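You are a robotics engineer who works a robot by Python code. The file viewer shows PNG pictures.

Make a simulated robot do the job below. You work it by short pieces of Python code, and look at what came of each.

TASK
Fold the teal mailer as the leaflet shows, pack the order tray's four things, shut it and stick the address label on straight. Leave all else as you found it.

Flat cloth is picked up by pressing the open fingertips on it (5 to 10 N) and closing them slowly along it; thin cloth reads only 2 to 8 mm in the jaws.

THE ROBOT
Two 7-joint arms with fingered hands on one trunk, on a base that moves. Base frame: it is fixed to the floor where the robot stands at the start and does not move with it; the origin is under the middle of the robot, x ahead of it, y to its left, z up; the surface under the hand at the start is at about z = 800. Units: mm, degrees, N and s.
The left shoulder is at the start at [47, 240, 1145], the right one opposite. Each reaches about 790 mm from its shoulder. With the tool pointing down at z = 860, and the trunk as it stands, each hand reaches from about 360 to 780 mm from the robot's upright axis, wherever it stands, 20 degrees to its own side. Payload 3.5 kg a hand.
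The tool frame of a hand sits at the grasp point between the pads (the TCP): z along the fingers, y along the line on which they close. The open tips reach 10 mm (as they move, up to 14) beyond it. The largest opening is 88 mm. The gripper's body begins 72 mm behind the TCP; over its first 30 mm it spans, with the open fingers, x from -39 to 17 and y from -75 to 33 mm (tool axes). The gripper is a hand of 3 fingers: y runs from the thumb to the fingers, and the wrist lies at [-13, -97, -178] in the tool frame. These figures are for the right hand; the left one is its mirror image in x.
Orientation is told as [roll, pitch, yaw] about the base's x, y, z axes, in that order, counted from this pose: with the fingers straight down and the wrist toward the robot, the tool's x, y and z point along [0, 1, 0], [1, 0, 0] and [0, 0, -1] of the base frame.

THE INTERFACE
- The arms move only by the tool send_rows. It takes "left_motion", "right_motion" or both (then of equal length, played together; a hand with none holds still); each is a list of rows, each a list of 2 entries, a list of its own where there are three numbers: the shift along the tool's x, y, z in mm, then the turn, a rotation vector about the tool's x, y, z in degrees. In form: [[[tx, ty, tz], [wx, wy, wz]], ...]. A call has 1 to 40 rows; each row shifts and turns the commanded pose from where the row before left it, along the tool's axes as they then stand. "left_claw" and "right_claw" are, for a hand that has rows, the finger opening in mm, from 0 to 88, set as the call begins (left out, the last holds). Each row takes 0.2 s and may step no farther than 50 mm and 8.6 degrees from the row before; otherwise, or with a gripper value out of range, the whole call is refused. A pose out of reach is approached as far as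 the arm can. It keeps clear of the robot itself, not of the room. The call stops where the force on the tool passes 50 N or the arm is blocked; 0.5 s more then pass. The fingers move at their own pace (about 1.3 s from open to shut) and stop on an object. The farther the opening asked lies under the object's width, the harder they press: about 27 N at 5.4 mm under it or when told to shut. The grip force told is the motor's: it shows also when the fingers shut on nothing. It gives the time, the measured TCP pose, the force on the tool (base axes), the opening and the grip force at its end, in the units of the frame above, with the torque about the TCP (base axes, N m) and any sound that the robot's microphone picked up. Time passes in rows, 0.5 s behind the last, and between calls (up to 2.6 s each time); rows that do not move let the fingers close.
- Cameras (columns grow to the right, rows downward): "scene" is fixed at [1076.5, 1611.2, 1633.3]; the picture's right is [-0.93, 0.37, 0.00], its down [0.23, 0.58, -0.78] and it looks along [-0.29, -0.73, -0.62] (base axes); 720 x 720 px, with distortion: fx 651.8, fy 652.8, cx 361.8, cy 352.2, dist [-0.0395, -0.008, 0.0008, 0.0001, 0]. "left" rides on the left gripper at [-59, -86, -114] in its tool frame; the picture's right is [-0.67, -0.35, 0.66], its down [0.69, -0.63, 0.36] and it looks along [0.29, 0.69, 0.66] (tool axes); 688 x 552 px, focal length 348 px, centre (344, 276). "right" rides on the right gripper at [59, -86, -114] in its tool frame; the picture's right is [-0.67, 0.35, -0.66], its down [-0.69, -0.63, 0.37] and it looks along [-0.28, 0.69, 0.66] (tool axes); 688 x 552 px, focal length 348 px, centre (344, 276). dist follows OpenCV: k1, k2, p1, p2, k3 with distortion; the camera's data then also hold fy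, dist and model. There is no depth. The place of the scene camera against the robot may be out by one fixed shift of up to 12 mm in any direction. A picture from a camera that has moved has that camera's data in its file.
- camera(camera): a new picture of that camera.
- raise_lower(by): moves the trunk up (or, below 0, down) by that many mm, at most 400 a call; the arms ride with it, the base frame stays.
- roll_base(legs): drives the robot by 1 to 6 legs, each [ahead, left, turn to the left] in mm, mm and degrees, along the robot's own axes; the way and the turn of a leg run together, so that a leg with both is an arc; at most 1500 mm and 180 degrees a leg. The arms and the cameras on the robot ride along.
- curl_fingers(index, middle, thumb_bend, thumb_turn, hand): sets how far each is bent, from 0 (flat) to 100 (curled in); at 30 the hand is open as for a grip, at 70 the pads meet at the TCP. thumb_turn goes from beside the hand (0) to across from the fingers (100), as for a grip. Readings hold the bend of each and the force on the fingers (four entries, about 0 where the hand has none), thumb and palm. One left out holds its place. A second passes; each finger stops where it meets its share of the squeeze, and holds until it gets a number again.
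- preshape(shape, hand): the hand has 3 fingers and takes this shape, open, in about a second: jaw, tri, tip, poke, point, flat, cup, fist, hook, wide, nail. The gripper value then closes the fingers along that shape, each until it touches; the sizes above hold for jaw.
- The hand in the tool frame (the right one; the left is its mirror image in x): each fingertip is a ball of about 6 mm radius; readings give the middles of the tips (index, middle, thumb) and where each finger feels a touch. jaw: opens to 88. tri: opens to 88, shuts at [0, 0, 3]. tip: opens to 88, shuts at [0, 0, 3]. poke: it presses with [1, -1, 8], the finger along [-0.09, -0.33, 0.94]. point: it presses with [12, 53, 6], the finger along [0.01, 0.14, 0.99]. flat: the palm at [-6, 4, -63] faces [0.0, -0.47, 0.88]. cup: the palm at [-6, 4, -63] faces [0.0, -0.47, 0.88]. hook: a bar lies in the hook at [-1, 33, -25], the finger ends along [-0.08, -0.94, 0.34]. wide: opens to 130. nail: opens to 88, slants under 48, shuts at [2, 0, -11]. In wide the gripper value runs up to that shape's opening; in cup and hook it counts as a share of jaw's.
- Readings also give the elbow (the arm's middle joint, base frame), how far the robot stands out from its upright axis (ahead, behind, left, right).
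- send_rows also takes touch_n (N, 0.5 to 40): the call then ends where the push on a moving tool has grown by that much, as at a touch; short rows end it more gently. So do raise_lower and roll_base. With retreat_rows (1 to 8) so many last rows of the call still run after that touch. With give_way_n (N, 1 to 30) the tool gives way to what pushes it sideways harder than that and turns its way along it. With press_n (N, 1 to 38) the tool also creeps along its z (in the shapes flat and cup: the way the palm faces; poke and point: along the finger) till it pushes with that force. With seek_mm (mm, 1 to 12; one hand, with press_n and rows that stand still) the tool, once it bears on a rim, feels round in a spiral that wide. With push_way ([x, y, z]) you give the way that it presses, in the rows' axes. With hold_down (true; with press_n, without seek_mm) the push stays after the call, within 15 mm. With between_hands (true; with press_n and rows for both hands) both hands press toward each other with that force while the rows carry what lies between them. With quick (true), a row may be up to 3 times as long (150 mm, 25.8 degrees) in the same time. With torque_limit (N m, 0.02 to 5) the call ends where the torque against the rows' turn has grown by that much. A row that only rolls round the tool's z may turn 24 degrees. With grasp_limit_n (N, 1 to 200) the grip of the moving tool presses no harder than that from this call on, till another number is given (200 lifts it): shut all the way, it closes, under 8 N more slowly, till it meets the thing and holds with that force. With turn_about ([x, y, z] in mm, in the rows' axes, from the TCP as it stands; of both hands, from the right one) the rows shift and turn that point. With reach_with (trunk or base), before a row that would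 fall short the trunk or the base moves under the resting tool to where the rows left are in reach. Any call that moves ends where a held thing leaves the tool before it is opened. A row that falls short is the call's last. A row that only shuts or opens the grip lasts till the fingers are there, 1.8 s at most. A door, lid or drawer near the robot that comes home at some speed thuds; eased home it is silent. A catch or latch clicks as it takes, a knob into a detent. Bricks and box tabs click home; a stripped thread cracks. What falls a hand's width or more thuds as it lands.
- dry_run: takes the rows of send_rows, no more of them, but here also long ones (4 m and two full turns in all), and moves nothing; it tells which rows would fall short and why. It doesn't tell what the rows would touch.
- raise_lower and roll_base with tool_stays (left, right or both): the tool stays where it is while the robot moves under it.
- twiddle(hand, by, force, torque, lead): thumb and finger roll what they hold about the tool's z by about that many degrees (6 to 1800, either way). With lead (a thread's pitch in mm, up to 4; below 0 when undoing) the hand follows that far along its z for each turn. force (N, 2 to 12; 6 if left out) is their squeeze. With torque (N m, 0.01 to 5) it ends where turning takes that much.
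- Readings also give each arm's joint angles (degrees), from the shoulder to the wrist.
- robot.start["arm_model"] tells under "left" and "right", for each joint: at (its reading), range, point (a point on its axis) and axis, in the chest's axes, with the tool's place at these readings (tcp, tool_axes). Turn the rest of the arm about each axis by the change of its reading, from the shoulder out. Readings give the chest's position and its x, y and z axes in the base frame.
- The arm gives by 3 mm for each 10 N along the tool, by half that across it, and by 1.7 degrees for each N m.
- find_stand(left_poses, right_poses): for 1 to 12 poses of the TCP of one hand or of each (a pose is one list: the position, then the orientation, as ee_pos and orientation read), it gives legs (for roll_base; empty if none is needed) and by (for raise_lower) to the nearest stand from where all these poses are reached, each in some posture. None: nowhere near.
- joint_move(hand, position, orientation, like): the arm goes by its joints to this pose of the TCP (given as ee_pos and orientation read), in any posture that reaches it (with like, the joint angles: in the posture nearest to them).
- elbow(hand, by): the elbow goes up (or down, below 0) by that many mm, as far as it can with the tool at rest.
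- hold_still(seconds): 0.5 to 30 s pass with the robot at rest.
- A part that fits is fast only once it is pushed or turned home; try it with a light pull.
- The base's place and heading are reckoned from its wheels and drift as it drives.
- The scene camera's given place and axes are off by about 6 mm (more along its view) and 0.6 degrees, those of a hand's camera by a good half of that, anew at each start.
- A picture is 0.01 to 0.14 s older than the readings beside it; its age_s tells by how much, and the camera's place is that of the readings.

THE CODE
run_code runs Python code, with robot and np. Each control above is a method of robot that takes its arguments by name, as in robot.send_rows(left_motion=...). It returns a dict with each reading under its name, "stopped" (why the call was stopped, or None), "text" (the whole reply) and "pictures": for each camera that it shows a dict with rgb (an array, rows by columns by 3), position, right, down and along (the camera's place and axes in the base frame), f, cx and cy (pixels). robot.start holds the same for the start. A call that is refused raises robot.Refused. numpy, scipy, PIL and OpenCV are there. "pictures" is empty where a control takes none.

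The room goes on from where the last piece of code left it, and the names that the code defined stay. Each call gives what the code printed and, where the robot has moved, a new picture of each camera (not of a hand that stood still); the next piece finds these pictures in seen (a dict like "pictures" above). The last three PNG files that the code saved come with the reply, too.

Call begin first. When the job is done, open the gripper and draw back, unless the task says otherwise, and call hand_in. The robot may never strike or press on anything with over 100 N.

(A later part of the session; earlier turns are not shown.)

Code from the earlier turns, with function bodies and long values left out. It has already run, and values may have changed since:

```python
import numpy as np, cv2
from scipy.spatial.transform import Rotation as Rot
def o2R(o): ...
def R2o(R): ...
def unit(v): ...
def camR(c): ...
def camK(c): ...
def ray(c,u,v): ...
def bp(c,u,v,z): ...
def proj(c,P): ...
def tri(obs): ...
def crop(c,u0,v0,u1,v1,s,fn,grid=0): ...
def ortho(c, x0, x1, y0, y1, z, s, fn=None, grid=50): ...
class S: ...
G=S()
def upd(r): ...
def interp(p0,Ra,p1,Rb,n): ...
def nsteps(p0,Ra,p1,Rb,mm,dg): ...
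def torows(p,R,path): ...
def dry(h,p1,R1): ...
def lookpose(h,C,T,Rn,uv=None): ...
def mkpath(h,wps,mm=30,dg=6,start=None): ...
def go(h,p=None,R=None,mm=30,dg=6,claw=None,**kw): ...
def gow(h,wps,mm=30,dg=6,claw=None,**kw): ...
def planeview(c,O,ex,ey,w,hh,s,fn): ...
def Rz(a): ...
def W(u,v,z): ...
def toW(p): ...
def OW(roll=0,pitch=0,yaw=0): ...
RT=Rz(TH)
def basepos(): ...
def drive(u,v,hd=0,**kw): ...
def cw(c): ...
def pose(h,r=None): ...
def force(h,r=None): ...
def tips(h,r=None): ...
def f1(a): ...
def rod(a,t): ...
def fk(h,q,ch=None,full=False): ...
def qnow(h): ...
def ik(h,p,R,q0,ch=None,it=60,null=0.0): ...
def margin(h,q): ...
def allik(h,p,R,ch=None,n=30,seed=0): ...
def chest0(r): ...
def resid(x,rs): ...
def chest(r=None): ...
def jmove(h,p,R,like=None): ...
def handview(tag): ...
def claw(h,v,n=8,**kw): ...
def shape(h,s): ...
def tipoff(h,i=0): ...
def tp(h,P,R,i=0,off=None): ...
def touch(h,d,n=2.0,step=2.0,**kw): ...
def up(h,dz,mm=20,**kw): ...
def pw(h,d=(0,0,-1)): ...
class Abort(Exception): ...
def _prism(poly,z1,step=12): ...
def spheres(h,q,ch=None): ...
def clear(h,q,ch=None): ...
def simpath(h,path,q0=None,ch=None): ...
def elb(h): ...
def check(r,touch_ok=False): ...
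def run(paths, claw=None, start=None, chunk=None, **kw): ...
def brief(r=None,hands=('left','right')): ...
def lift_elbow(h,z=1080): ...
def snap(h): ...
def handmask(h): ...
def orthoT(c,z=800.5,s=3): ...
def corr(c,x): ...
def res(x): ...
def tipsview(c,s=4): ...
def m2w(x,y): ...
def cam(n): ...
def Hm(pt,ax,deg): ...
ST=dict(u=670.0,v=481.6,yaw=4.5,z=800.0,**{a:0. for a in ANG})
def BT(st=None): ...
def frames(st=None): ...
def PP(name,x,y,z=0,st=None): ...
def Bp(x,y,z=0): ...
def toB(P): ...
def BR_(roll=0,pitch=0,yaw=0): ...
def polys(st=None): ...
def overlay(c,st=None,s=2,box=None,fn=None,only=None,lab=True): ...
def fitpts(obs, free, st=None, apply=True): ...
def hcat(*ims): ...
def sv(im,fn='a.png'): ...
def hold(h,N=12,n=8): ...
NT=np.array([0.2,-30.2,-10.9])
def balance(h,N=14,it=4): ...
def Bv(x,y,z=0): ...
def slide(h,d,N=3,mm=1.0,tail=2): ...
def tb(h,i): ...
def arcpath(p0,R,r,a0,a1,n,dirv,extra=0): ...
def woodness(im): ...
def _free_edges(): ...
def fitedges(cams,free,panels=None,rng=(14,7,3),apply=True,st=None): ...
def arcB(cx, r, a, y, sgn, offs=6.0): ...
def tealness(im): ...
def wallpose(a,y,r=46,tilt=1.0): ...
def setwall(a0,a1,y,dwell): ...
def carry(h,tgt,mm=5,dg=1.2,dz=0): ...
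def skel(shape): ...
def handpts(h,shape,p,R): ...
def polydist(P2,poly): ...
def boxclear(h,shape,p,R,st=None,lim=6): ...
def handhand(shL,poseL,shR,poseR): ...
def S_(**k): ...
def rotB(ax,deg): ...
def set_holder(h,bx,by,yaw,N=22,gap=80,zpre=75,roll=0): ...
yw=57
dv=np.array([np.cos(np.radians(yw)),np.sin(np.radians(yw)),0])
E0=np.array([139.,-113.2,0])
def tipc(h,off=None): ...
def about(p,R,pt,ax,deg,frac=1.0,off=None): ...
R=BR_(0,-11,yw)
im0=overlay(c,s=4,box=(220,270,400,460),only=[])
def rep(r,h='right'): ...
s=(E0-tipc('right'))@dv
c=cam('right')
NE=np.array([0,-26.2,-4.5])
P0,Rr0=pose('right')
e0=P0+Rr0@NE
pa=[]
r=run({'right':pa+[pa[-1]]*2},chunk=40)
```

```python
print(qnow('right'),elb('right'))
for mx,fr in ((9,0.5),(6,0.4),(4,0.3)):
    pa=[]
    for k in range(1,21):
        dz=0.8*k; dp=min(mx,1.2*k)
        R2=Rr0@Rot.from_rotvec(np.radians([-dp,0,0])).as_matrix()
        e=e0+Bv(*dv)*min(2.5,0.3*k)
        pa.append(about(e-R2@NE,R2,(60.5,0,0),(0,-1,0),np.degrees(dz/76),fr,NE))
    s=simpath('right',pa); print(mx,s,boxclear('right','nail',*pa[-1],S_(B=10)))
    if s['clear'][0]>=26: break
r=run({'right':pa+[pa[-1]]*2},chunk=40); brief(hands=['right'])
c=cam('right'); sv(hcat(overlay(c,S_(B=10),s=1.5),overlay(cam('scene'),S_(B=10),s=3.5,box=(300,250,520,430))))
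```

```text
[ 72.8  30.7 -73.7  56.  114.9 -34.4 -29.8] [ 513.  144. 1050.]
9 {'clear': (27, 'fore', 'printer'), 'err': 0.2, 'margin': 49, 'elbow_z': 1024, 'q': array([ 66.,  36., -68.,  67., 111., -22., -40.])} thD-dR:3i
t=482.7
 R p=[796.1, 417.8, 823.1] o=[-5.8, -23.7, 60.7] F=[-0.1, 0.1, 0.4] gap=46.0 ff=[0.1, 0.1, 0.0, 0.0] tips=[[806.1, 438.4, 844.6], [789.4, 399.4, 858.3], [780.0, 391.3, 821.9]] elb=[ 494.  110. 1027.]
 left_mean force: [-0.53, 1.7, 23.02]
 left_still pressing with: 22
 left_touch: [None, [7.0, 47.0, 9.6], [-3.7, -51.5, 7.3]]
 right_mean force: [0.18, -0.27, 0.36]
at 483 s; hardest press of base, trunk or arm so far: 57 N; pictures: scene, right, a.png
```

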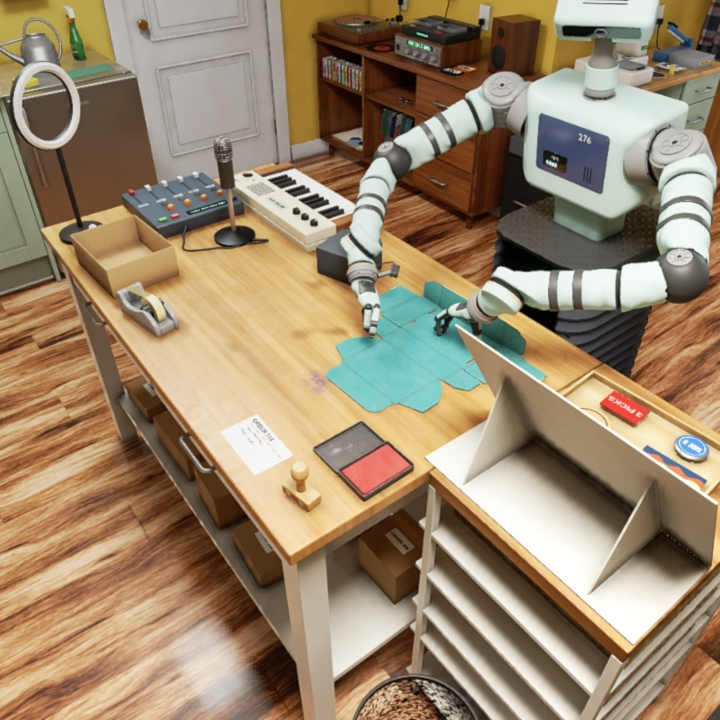

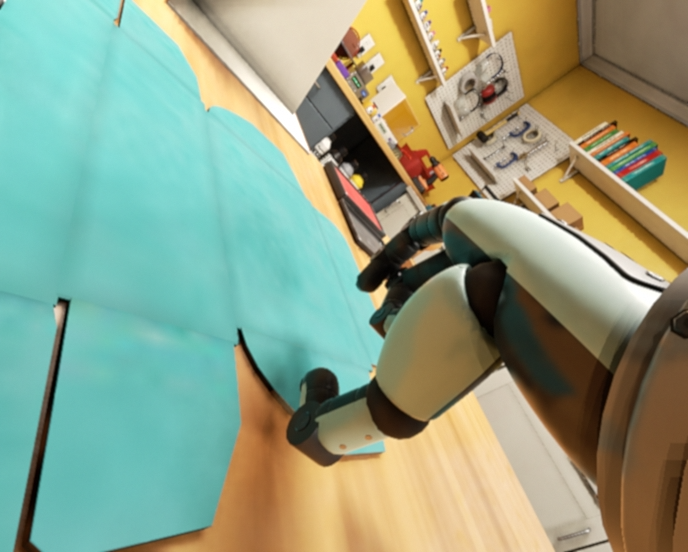

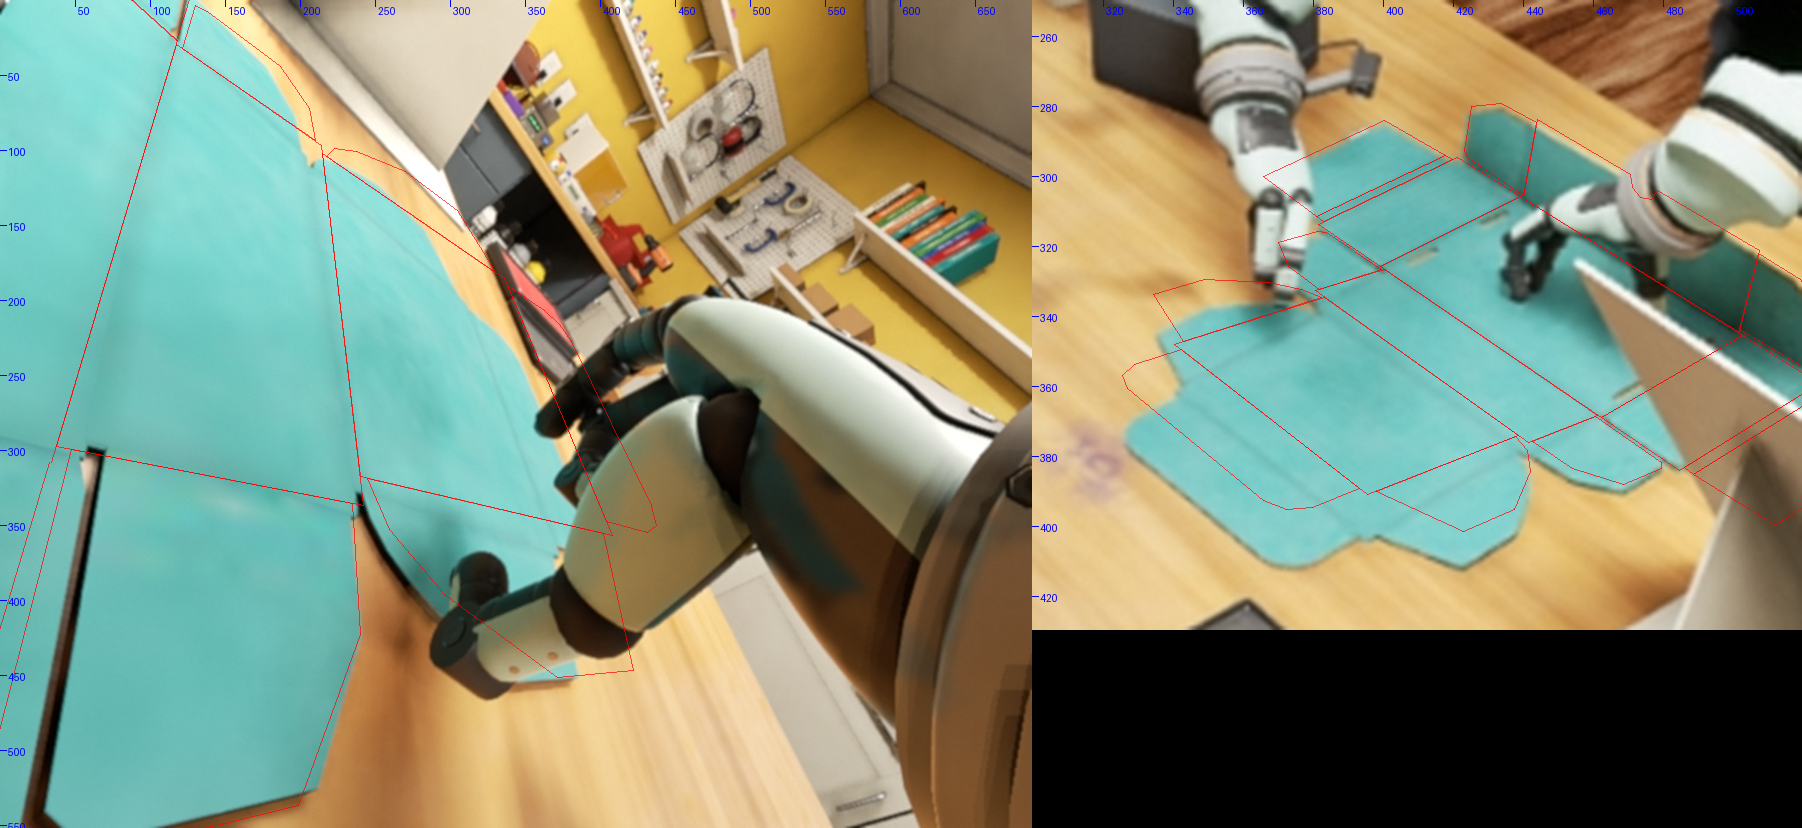

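```python
c=cam('right'); fitedges([c,cam('left')],['u','v','yaw'],rng=(10,5,3))
yw=57; E0=np.array([163.,-127.5,0])
R=BR_(0,-7,yw)
wps=[tp('right',Bp(*(E0-14*dv+[0,0,22])),R,off=NT),tp('right',Bp(*(E0-14*dv+[0,0,11])),R,off=NT)]
print(simpath('right',mkpath('right',wps)))
gow('right',wps,mm=8,dg=4)
r=touch('right',[0,0,-8],n=1.5,step=1.0)
c=cam('right'); fitedges([c],['u','v','yaw'],rng=(10,5,3)); fitedges([c],['dR','eBR'],rng=(5,3),apply=False); im0=overlay(c,s=4,box=(200,270,400,480),only=[])
s=(E0-tipc('right'))@dv
r=slide('right',Bv(*(dv*(s-7))),N=3); rep(r)
for k in range(5):
    r=slide('right',Bv(*(dv*1.3)),N=3); rep(r)
    if -(RT.T@r['right_mean force'])@Bv(*dv)>5: break
c=cam('right'); sv(hcat(im0,overlay(c,s=4,box=(200,270,400,480),only=[])))
```

```text
{'u': 639.8, 'v': 498.1, 'yaw': 3.8} n 176 med 0.54
{'clear': (43, 'fore', 'printer'), 'err': 0.2, 'margin': 39, 'elbow_z': 1038, 'q': array([ 75.,  25., -69.,  41., 122., -47., -38.])}
{'u': 642.5, 'v': 500.4, 'yaw': 3.5} n 76 med 1.07
{'dR': -2.6, 'eBR': 0.0} n 73 med 1.08
[157.0, -134.8, 6.5] d=9.4 F [-2.8, -4.1, 3.3] [None, None, [0.3, -27.2, -6.6]]
[158.7, -135.3, 6.0] d=8.9 F [-3.0, -4.9, 2.7] [None, None, [0.3, -25.9, -6.4]]
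at 491 s; hardest press of base, trunk or arm so far: 57 N; pictures: scene, right, a.png
```

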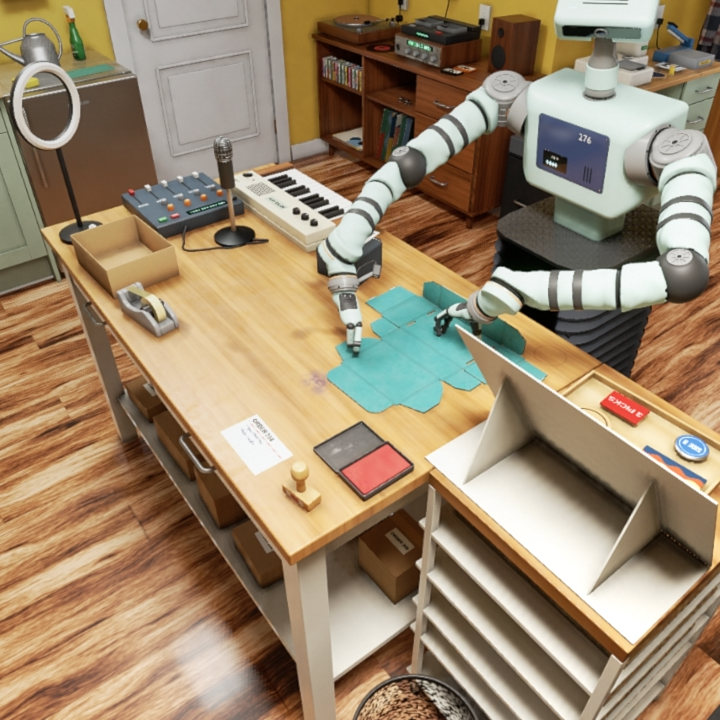

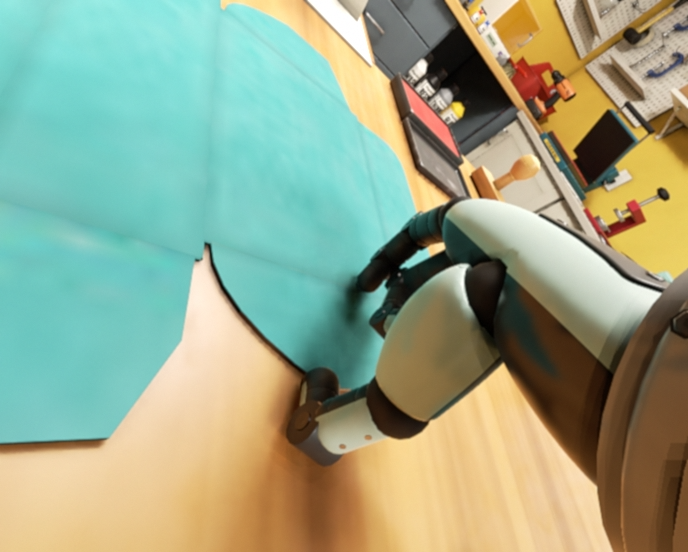

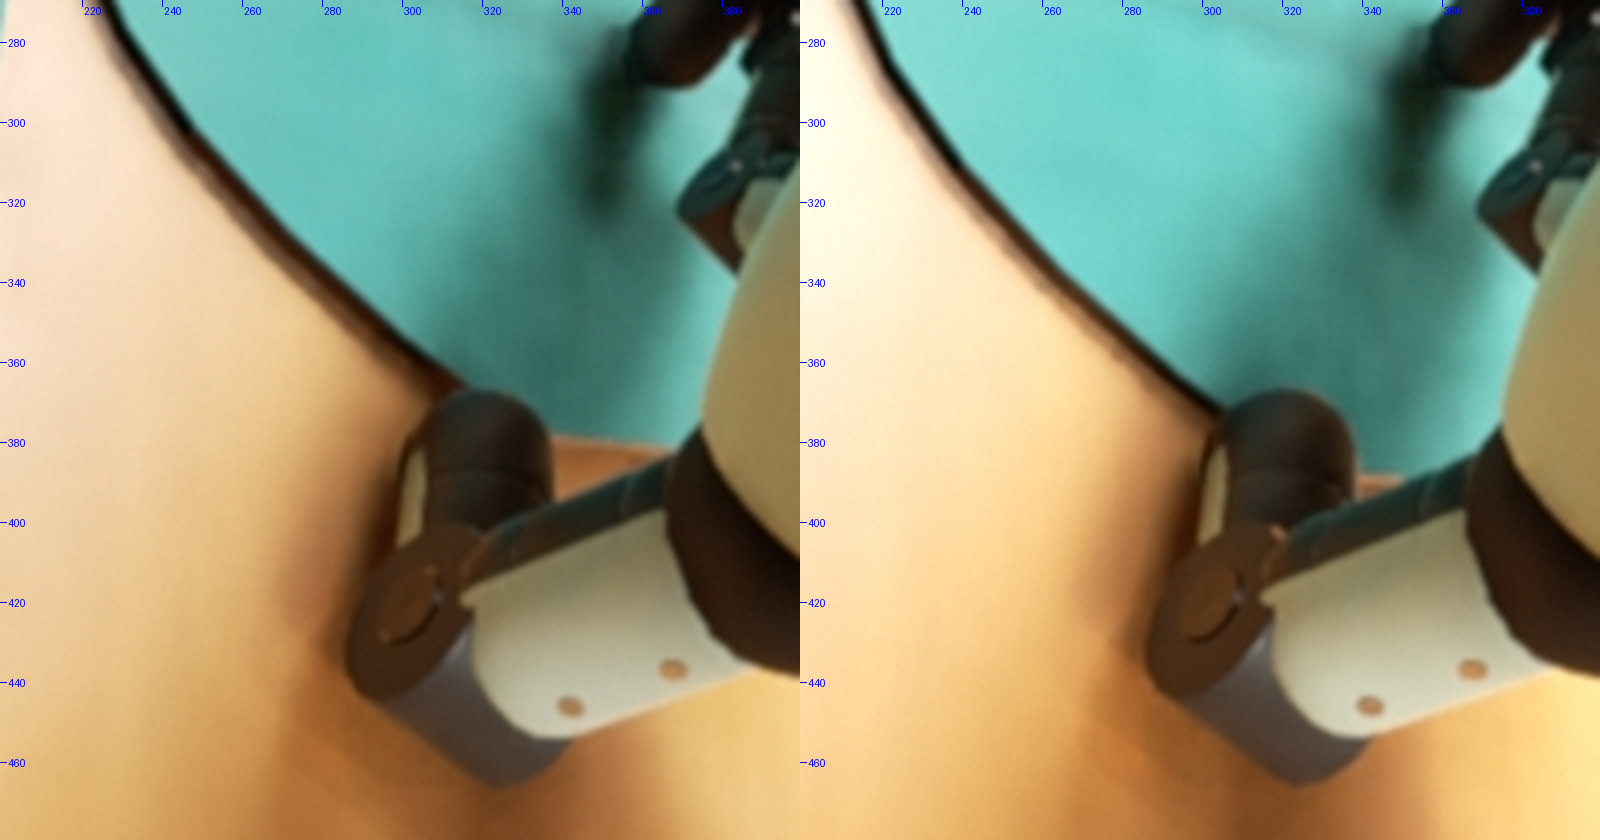

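```python
P0,Rr0=pose('right'); e0=P0+Rr0@NE
def liftpath(e0,Rr0,dvec,H,n,mx=8,lin=0.12,quad=0.004,first=1.5,roll=0,rollax=(0,-1,0)):
    pa=[]
    for k in range(1,n+1):
        dz=H*(k/n)**1.3; dp=min(mx,mx*dz/5)
        R2=rotB(rollax,roll*dz/H)@Rr0@Rot.from_rotvec(np.radians([-dp,0,0])).as_matrix()
        e=e0+Bv(*dvec)*(min(first,0.5*k)+lin*dz+quad*dz*dz)+[0,0,dz]
        pa.append((e-R2@NE,R2))
    return pa
pa=liftpath(e0,Rr0,dv,28,20,quad=0.001,roll=5); print(simpath('right',pa))
r=run({'right':pa+[pa[-1]]*2},chunk=40); brief(hands=['right'])
c=cam('right'); sv(hcat(overlay(c,S_(B=6,lid=4,dR=15),s=1.5),overlay(cam('scene'),S_(B=6,lid=4,dR=15),s=3.5,box=(300,250,520,430))))
```

```text
{'clear': (40, 'fore', 'printer'), 'err': 0.2, 'margin': 34, 'elbow_z': 1032, 'q': array([ 71.,  30., -64.,  52., 118., -37., -43.])}
t=495.6
 R p=[826.0, 409.8, 830.9] o=[-4.3, -17.5, 61.8] F=[-0.7, 0.1, 0.8] gap=45.8 ff=[0.1, 0.0, 0.1, 0.1] tips=[[836.9, 432.3, 849.8], [822.5, 394.2, 867.9], [809.7, 382.6, 831.9]] elb=[ 511.  145. 1041.]
 left_mean force: [0.23, 3.41, 21.79]
 left_still pressing with: 22
 left_touch: [None, [6.9, 47.8, 8.7], [-3.9, -50.6, 6.1]]
 right_mean force: [-0.47, 0.49, -0.05]
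at 496 s; hardest press of base, trunk or arm so far: 57 N; pictures: scene, right, a.png
```

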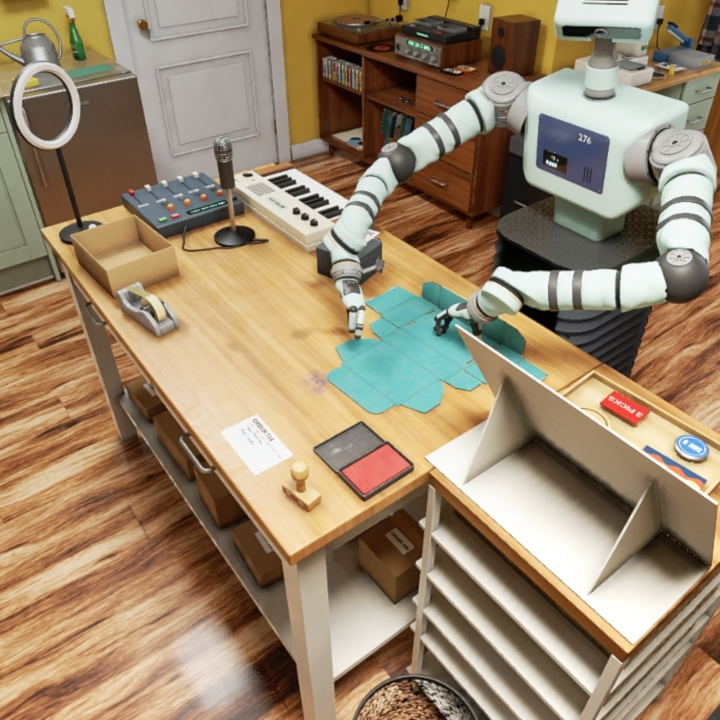

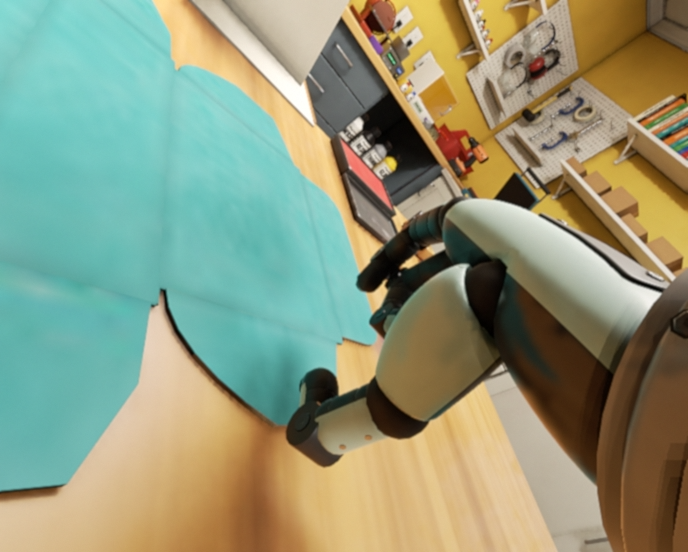

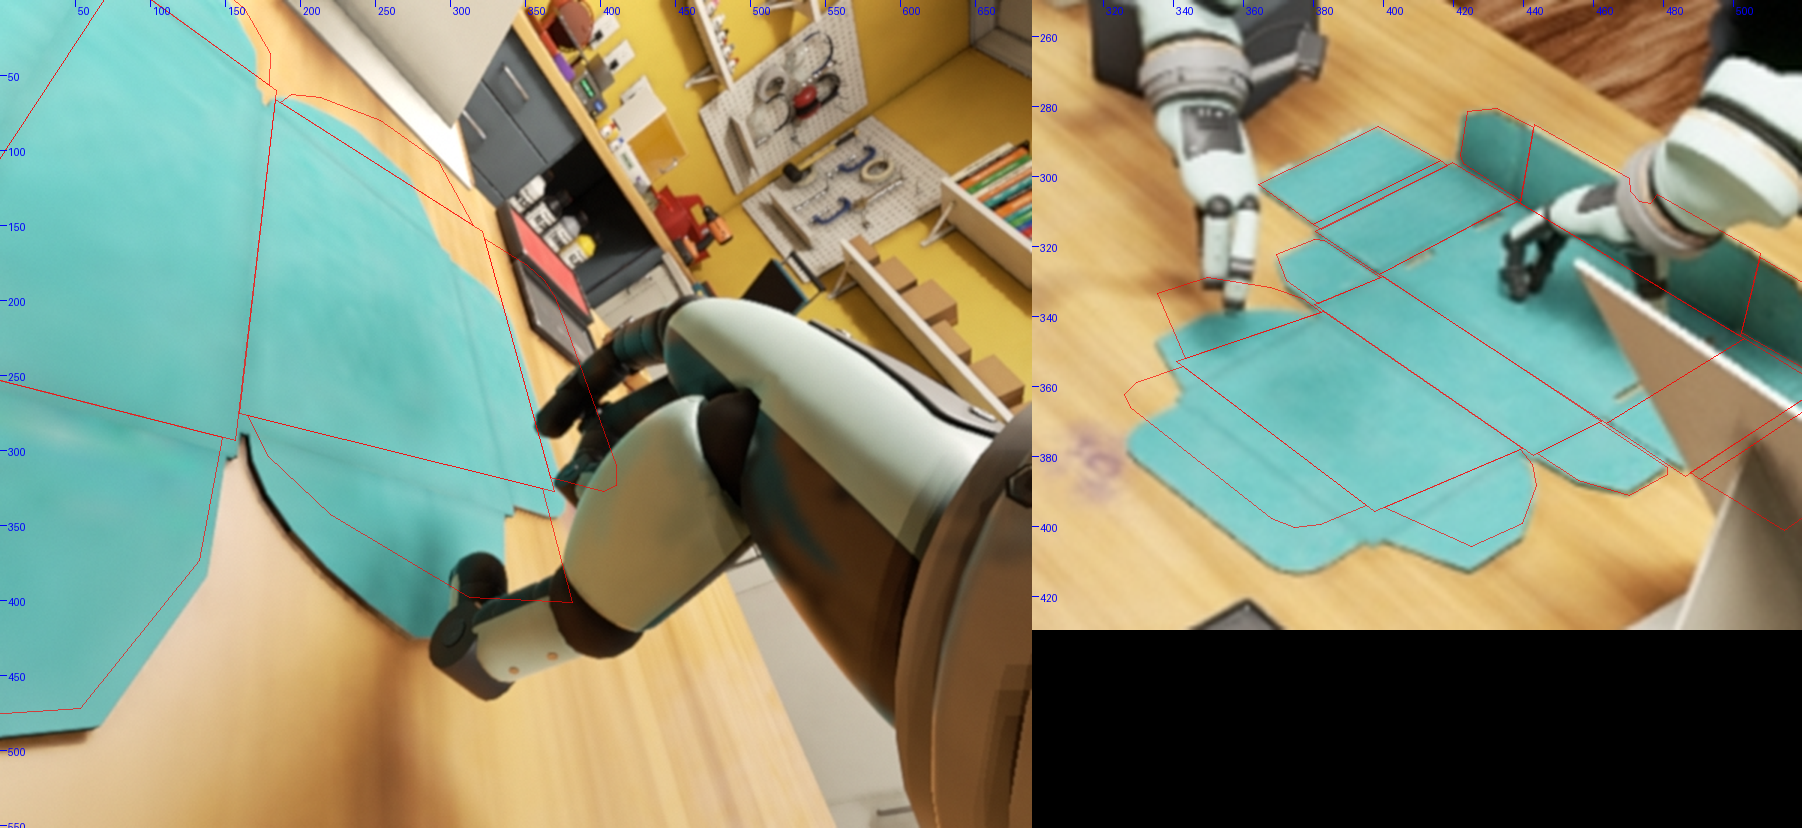

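```python
c=cam('right'); fitedges([c,cam('left')],['u','v','yaw'],rng=(10,5,3))
R=BR_(0,-14,yw)
gow('right',[tp('right',Bp(*(E0-16*dv+[0,0,25])),R,off=NT),tp('right',Bp(*(E0-16*dv+[0,0,10])),R,off=NT)],mm=8,dg=4)
r=touch('right',[0,0,-8],n=1.5,step=1.0)
c=cam('right'); im0=overlay(c,s=3,box=(200,270,400,480),only=[]); ims=[im0]
def Fd(r,h='right'): return -(RT.T@r[h+'_mean force'])@Bv(*dv)
r=slide('right',Bv(*(dv*3)),N=1.5); rep(r)
for k in range(8):
    r=slide('right',Bv(*(dv*1.5)),N=1.5); rep(r)
    if Fd(r)>3.5: break
print('lift')
for k in range(7):
    p,R=pose('right'); fw=np.clip((4.5-Fd(r))*0.5,-0.5,1.5)+0.2
    r=run({'right':[(p+Bv(*dv)*fw+[0,0,1.5],R)]*4}); rep(r)
    if k in (1,4): ims.append(overlay(cam('right'),s=3,box=(200,270,400,480),only=[]))
    if r['right_finger forces'][4]<0.4: break
sv(hcat(*ims))
```

```text
{'u': 642.4, 'v': 497.6, 'yaw': 5.3} n 178 med 0.58
[155.9, -137.5, 5.2] d=12.2 F [-0.2, 0.1, 1.4] [None, None, [-3.2, -32.7, -5.6]]
[157.2, -138.2, 6.1] d=12.1 F [0.2, -0.2, 1.7] [None, None, [-3.4, -33.7, -5.7]]
[157.6, -136.8, 6.7] d=10.8 F [-0.8, -1.4, 1.1] [None, None, [-1.2, -28.3, -6.4]]
[159.7, -135.8, 6.4] d=8.8 F [-1.6, -4.0, 2.0] [None, None, [-1.5, -27.4, -5.4]]
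lift
[160.0, -135.8, 6.6] d=8.6 F [-1.6, -3.8, -0.3] [None, None, [-0.9, -26.1, -5.5]]
[158.6, -134.6, 8.6] d=8.4 F [-1.3, -3.7, -0.0] [None, None, [-2.3, -26.3, -4.9]]
[160.2, -134.7, 9.6] d=7.6 F [-1.5, -4.7, 0.1] [None, None, [-2.4, -26.0, -4.4]]
[159.3, -134.6, 10.4] d=8.0 F [-1.0, -4.3, -0.6] [None, None, [-1.5, -26.2, -3.8]]
[160.0, -135.1, 12.2] d=8.0 F [-0.4, -3.5, -0.5] [None, None, [-2.2, -26.8, -3.8]]
[160.7, -133.4, 14.2] d=6.2 F [-1.7, -4.6, -0.4] [None, None, [-2.3, -26.5, -4.0]]
[160.0, -132.2, 16.1] d=5.6 F [-1.3, -3.2, 0.0] [None, None, [-2.7, -27.3, -3.6]]
at 516 s; hardest press of base, trunk or arm so far: 57 N; pictures: scene, right, a.png
```

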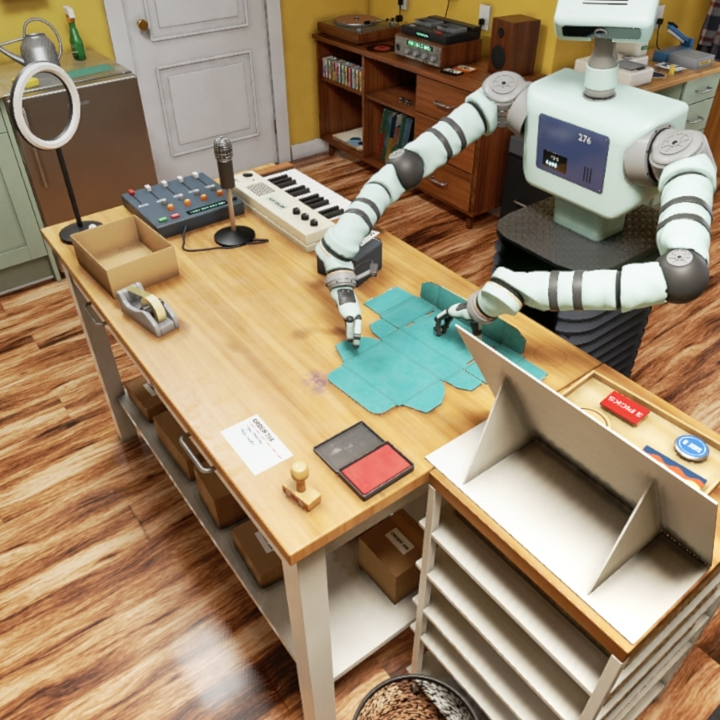

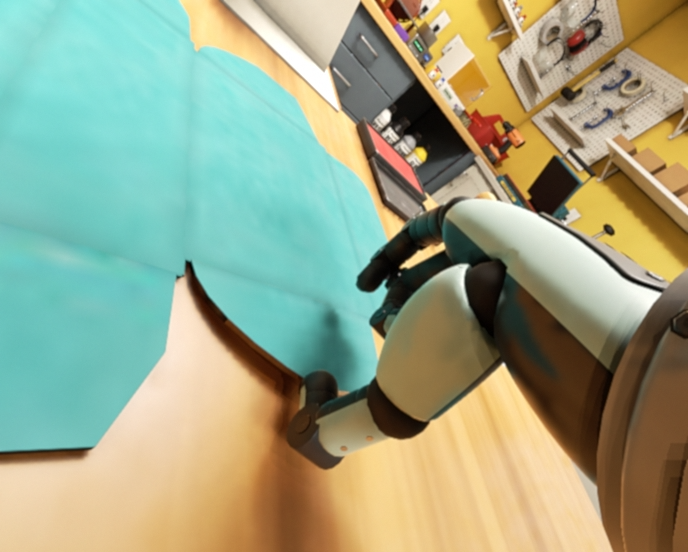

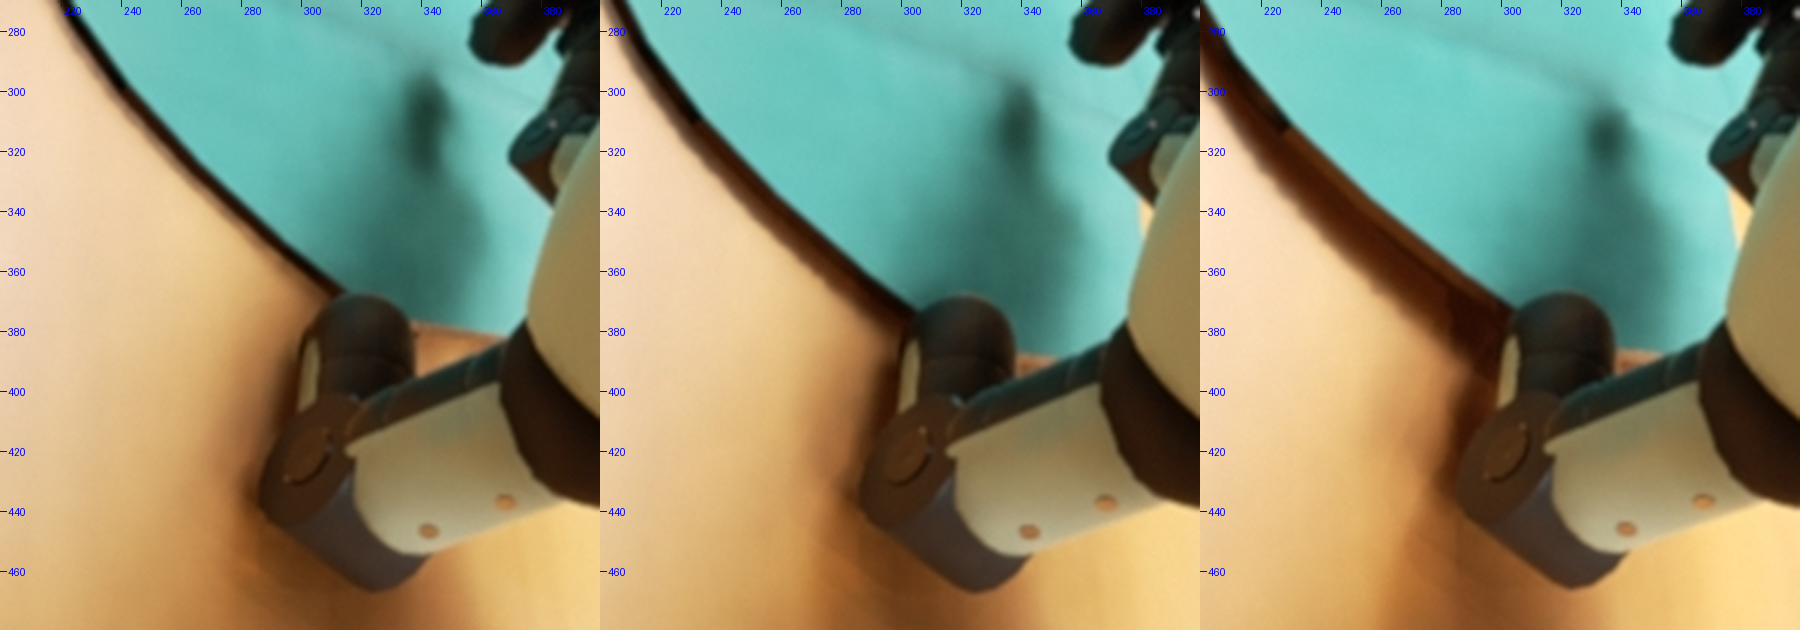

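```python
def creep_lift(h,n,dz=1.5,Ft=4.0,fw0=0.5,zmax=30,side=0.0):
    r=G.last
    for k in range(n):
        p,R=pose(h); F=Fd(r,h) if h+'_mean force' in r else Ft
        fw=np.clip((Ft-F)*0.5,-0.5,1.5)+fw0
        r=run({h:[(p+Bv(*dv)*fw+Bv(-dv[1],dv[0])*side+[0,0,dz],R)]*4}); rep(r,h)
        if r[h+'_finger forces'][4]<0.25 or tipc(h)[2]>zmax: break
    return r
r=creep_lift('right',12,fw0=0.9,side=0.2)
c=cam('right'); sv(hcat(overlay(c,S_(B=4,lid=3,dR=20),s=1.5),overlay(cam('scene'),S_(B=4,lid=3,dR=20),s=3.5,box=(300,250,520,430))))
```

```text
[161.5, -132.5, 17.9] d=5.0 F [-2.8, -3.9, -0.5] [None, None, [-3.4, -26.4, -4.2]]
[161.2, -131.7, 20.0] d=4.5 F [-2.3, -3.1, -0.6] [None, None, [-2.8, -26.4, -2.9]]
[161.4, -131.2, 21.5] d=4.0 F [-1.0, -1.7, -0.3] None
at 523 s; hardest press of base, trunk or arm so far: 57 N; pictures: scene, right, a.png
```

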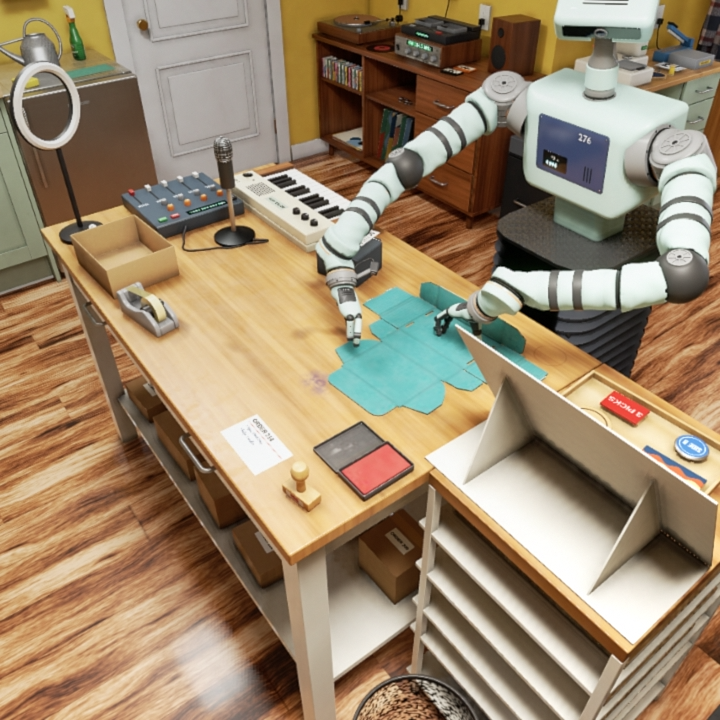

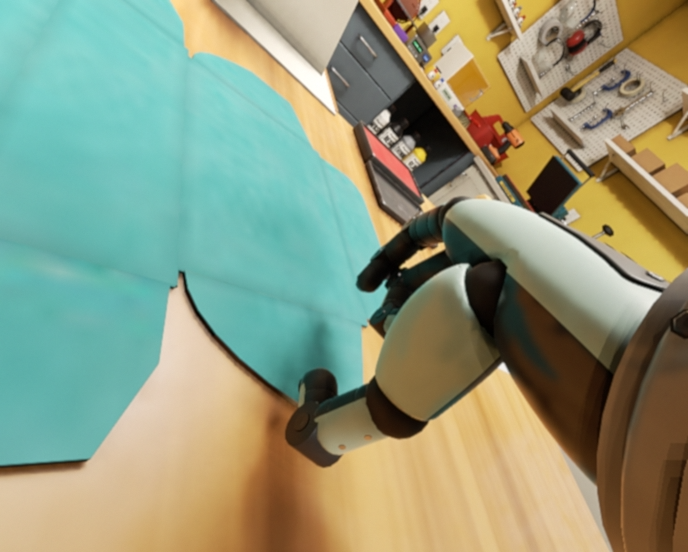

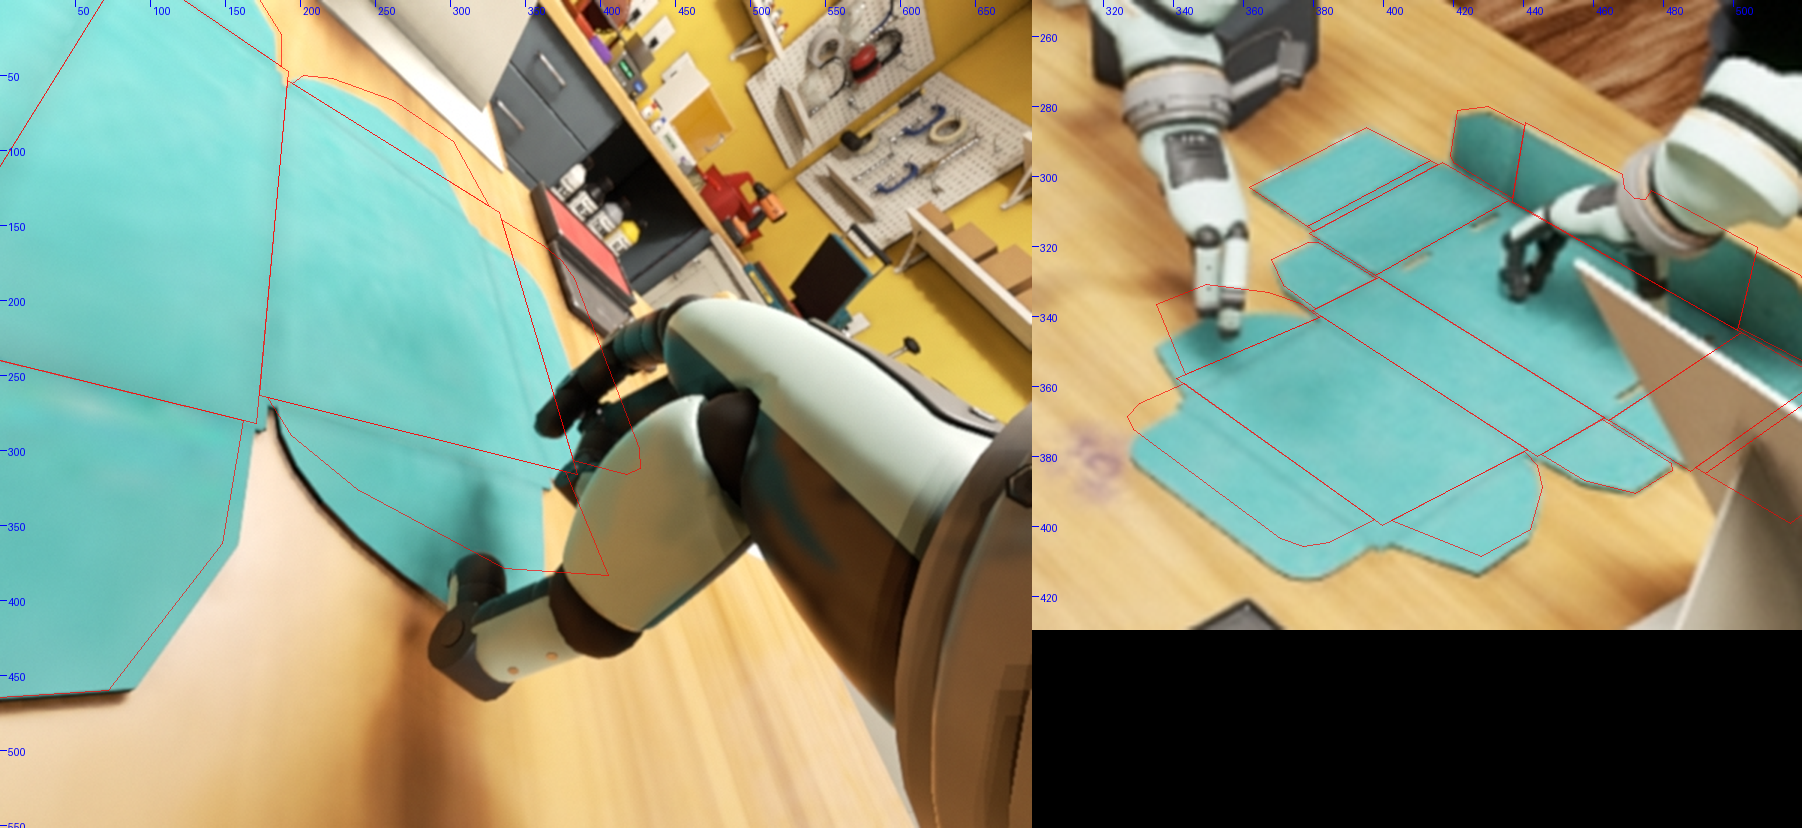

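```python
G.minclear=8
p,R=pose('right'); gow('right',[(p+Bv(-10,-15,50),R),([690,390,940],BR_(0,0,30))])
c=cam('right'); fitedges([c,cam('left')],['u','v','yaw'],rng=(10,5,3))
up('left',15,mm=5); up('left',110); print(qnow('left'),qnow('right'))
JT=np.array([-4.5,49,2.5])
s0=dict(ST); ST.update(u=640,v=490,yaw=0)
for al in (25,35):
  q=qnow('left')
  for th,r_ in ((25,95),(45,92),(65,88),(85,85)):
    st=S_(B=th,dL=25); R=BR_(-(90-al),0,0)
    P=PP('B',60.5+r_,74,-7,st); p,_=tp('left',P,R,off=JT)
    if th==25: print(simpath('left',mkpath('left',[(p+[0,70,100],R),(p,R)]))); q=simpath('left',mkpath('left',[(p+[0,70,100],R),(p,R)]))['q']
    q,a,b=ik('left',p,R,q)
    print(al,th,np.round(q),round(a),clear('left',q),boxclear('left','jaw88',p,R,st))
FT=np.array([-9,82,-9.])
for yw_,pt,bx,by in ((50,0,20,0),(55,3,15,0),(60,0,15,-10),(45,5,20,0)):
    R=BR_(0,pt,yw_); p,_=tp('right',Bp(bx,by,7),R,off=FT); q,a,b=ik('right',p,R,qnow('right'))
    print(yw_,pt,np.round(q),round(a),clear('right',q),boxclear('right','flat',p,R,S_(B=90,lid=20),12),'|',boxclear('right','flat',p,R,S_(B=115),12))
ST.update(s0)
```

```text
{'u': 642.1, 'v': 497.8, 'yaw': 6.6} n 222 med 0.54
[ 77.9  59.  -70.1 103.9 118.3 -58.1 -14.1] [ 94.3  53.8 -86.9 107.2  78.6 -56.   65.9]
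{'clear': (25, 'wrist', 'tray'), 'err': 0.0, 'margin': 11, 'elbow_z': 997, 'q': array([ 45.,  51., -57.,  83., 147., -13.,  -7.])}
25 25 [ 45.  51. -57.  83. 147. -13.  -7.] 0 (25, 'wrist', 'tray') idxD-lid:-5o idxM-lid:-2i idxM-dL:-7i idxD-dL:-7i idxP-dL:-6i midP-dL:6o
25 45 [ 47.  58. -61.  92. 146.  -7.  -4.] 0 (50, 'wrist', 'tray') idxD-lid:-5o idxM-lid:-2i idxM-dL:-7i idxD-dL:-6i idxP-dL:-5i midP-dL:5o
25 65 [ 48.  63. -64. 101. 145.  -1.  -4.] 0 (66, 'wrist', 'tray') idxD-lid:-5o idxM-lid:-2i midD-lid:6o idxM-dL:-7i idxD-dL:-7i idxP-dL:-7i midP-dL:5o midD-dL:6o
25 85 [ 47.  67. -65. 109. 144.   4.  -5.] 0 (73, 'wrist', 'tray') idxD-lid:-4o idxM-lid:-3i midD-lid:2o idxP-dL:-7o idxM-dL:-6o idxD-dL:-6o midD-dL:3o midM-dL:5o midP-dL:6o palm-dL:6i
{'clear': (49, 'flange', 'table'), 'err': 0.0, 'margin': 30, 'elbow_z': 1059, 'q': array([ 61.,  58., -78.,  88., 126.,  -1.,  15.])}
35 25 [ 61.  58. -78.  88. 126.  -1.  15.] 0 (49, 'flange', 'table') idxD-lid:-6o idxM-lid:-2i idxM-dL:-5i idxD-dL:-4i midP-dL:-2o idxP-dL:-0i midM-dL:2o
35 45 [ 69.  63. -89.  97. 127.   7.  17.] 0 (76, 'flange', 'table') idxD-lid:-6o idxM-lid:-2i idxM-dL:-5i idxD-dL:-4i midP-dL:-2o idxP-dL:-0i midM-dL:4o
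35 65 [ 76.  68. -98. 105. 130.  14.  14.] 0 (92, 'flange', 'table') idxD-lid:-5o idxM-lid:-3i midD-lid:5o idxM-dL:-6i idxD-dL:-5i idxP-dL:-3i midP-dL:-2o midD-dL:5o midM-dL:5o
35 85 [  79.   71. -103.  113.  132.   19.   10.] 0 (100, 'flange', 'table') idxM-lid:-4i idxD-lid:-4o midD-lid:2o idxP-dL:-9o idxM-dL:-8o idxD-dL:-6o midP-dL:-0o palm-dL:2i midD-dL:2o midM-dL:5o
50 0 [ 77.  44. -92. 111.  50. -50.  70.] 0 (61, 'palm', 'table') midD-base:0i idxD-base:10i thB-F:0i thM-F:3i midD-table:2 | midD-base:0i idxD-base:10i thB-F:0i thM-F:3i midD-table:2
55 3 [ 80.  44. -93. 110.  59. -48.  59.] 0 (66, 'palm', 'table') midD-base:0i idxD-base:10i thB-F:3i thM-F:5i midD-table:2 | midD-base:0i idxD-base:10i thB-F:3i thM-F:5i midD-table:2
60 0 [ 78.  48. -93. 109.  58. -39.  47.] 0 (61, 'palm', 'table') midD-base:0i idxD-base:10i thB-F:4i thM-F:6i thB-eFR:8i midD-table:2 | midD-base:0i idxD-base:10i thB-F:4i thM-F:6i thB-eFR:8i midD-table:2
45 5 [ 82.  41. -94. 111.  58. -57.  77.] 0 (69, 'palm', 'table') midD-base:0i idxD-base:11i thB-F:4i thM-F:6i midD-table:2 | midD-base:0i idxD-base:11i thB-F:4i thM-F:6i midD-table:2
at 533 s; hardest press of base, trunk or arm so far: 57 N; pictures: scene, right, left
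```

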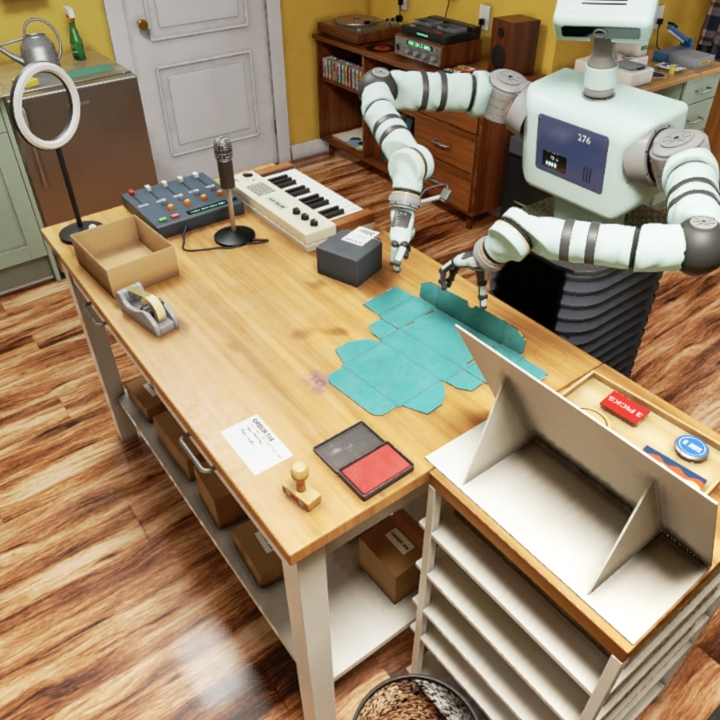

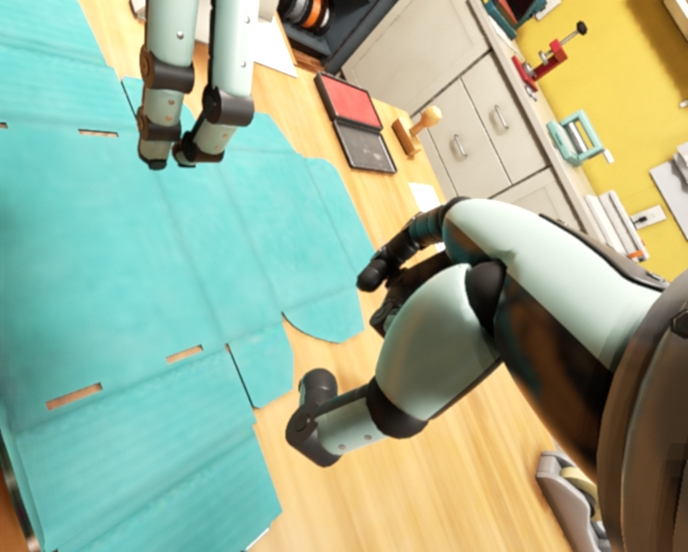

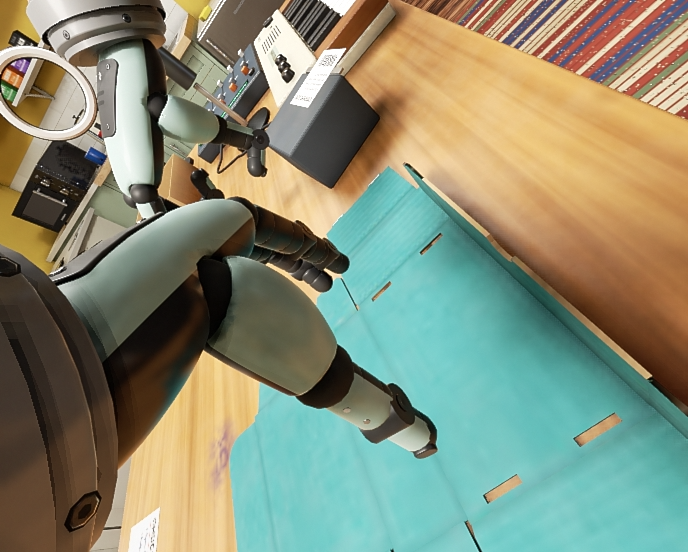

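```python
RH=o2R([-58,0,0])
wps=[([640,640,980],o2R([-15,0,-45])),tp('left',[770,660,930],RH,off=JT)]
print(simpath('left',mkpath('left',wps)))
claw('left',88,2); gow('left',wps); print(qnow('left'),clear('left',qnow('left')))
shape('right','jaw'); claw('right',36,4)
p,R=wallpose(84,-28,r=44,tilt=0)
gow('right',[(p+[0,0,60],R),(p,R)],mm=20)
r=claw('right',0,8,grasp_limit_n=12); check(r); brief(hands=['right'])
r=carry('right',(636,482,-1.5),dz=0.5)
c=cam('right'); cl=cam('left'); fitedges([c,cl],['u','v','yaw'],rng=(20,10,5,3))
P0,Rr0=pose('right'); print(f1(toB(P0)))
pa=[about(P0-[0,0,min(2,a/2)],Rr0,(-60.5,0,0),(0,-1,0),a,0.6) for a in np.arange(2,29,2.)]
r=run({'right':pa+[pa[-1]]*2},chunk=40); brief()
```

```text
{'clear': (82, 'palm', 'leaflet'), 'err': 0.0, 'margin': 19, 'elbow_z': 1104, 'q': array([ 51.,  76., -60.,  98., 145., -17.,   8.])}
[ 49.9  75.4 -57.4  97.5 141.2 -19.   12.4] (83, 'palm', 'leaflet')
t=550.2
 R p=[580.8, 462.5, 844.0] o=[-0.3, 0.1, 6.8] F=[-0.5, -0.5, 0.6] gap=0.5 ff=[6.9, 3.9, 10.7, 0.0] tips=[[584.9, 468.5, 840.9], [586.7, 455.1, 841.4], [575.2, 461.7, 842.2]] elb=[ 539.  178. 1134.]
 left_mean force: [-0.03, 0.06, -0.11]
 right_mean force: [0.07, -0.02, 0.2]
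 right_touch: [[5.8, 1.5, 2.9], [-8.0, 1.0, 2.9], [2.0, -1.2, 1.6]]
{'u': 632.3, 'v': 488.8, 'yaw': 2.1} n 242 med 1.15
[-64.1, -31.0, 45.1]
t=555.0
 L p=[721.1, 665.3, 928.9] o=[-58.1, 0.2, -0.1] F=[-0.3, 0.5, 0.3] gap=85.0 ff=[0.0, 0.0, 0.0, 0.1] tips=[[769.9, 660.8, 931.9], [771.1, 667.3, 919.5], [670.6, 664.9, 928.7]] elb=[ 378.  949. 1097.]
 R p=[551.4, 454.7, 839.0] o=[1.1, -17.3, -1.4] F=[-1.2, 0.2, 5.7] gap=0.6 ff=[8.1, 6.5, 11.6, 0.0] tips=[[556.2, 458.7, 836.9], [556.8, 446.6, 837.9], [546.4, 454.0, 835.4]] elb=[ 525.  195. 1068.]
 left_mean force: [0.19, 0.23, -0.3]
 right_mean force: [0.31, 0.08, 6.43]
 right_touch: [[4.3, 0.8, 3.2], [-9.0, 2.2, 3.9], [0.9, -2.2, 0.9]]
at 555 s; hardest press of base, trunk or arm so far: 57 N; pictures: scene, right, left
```

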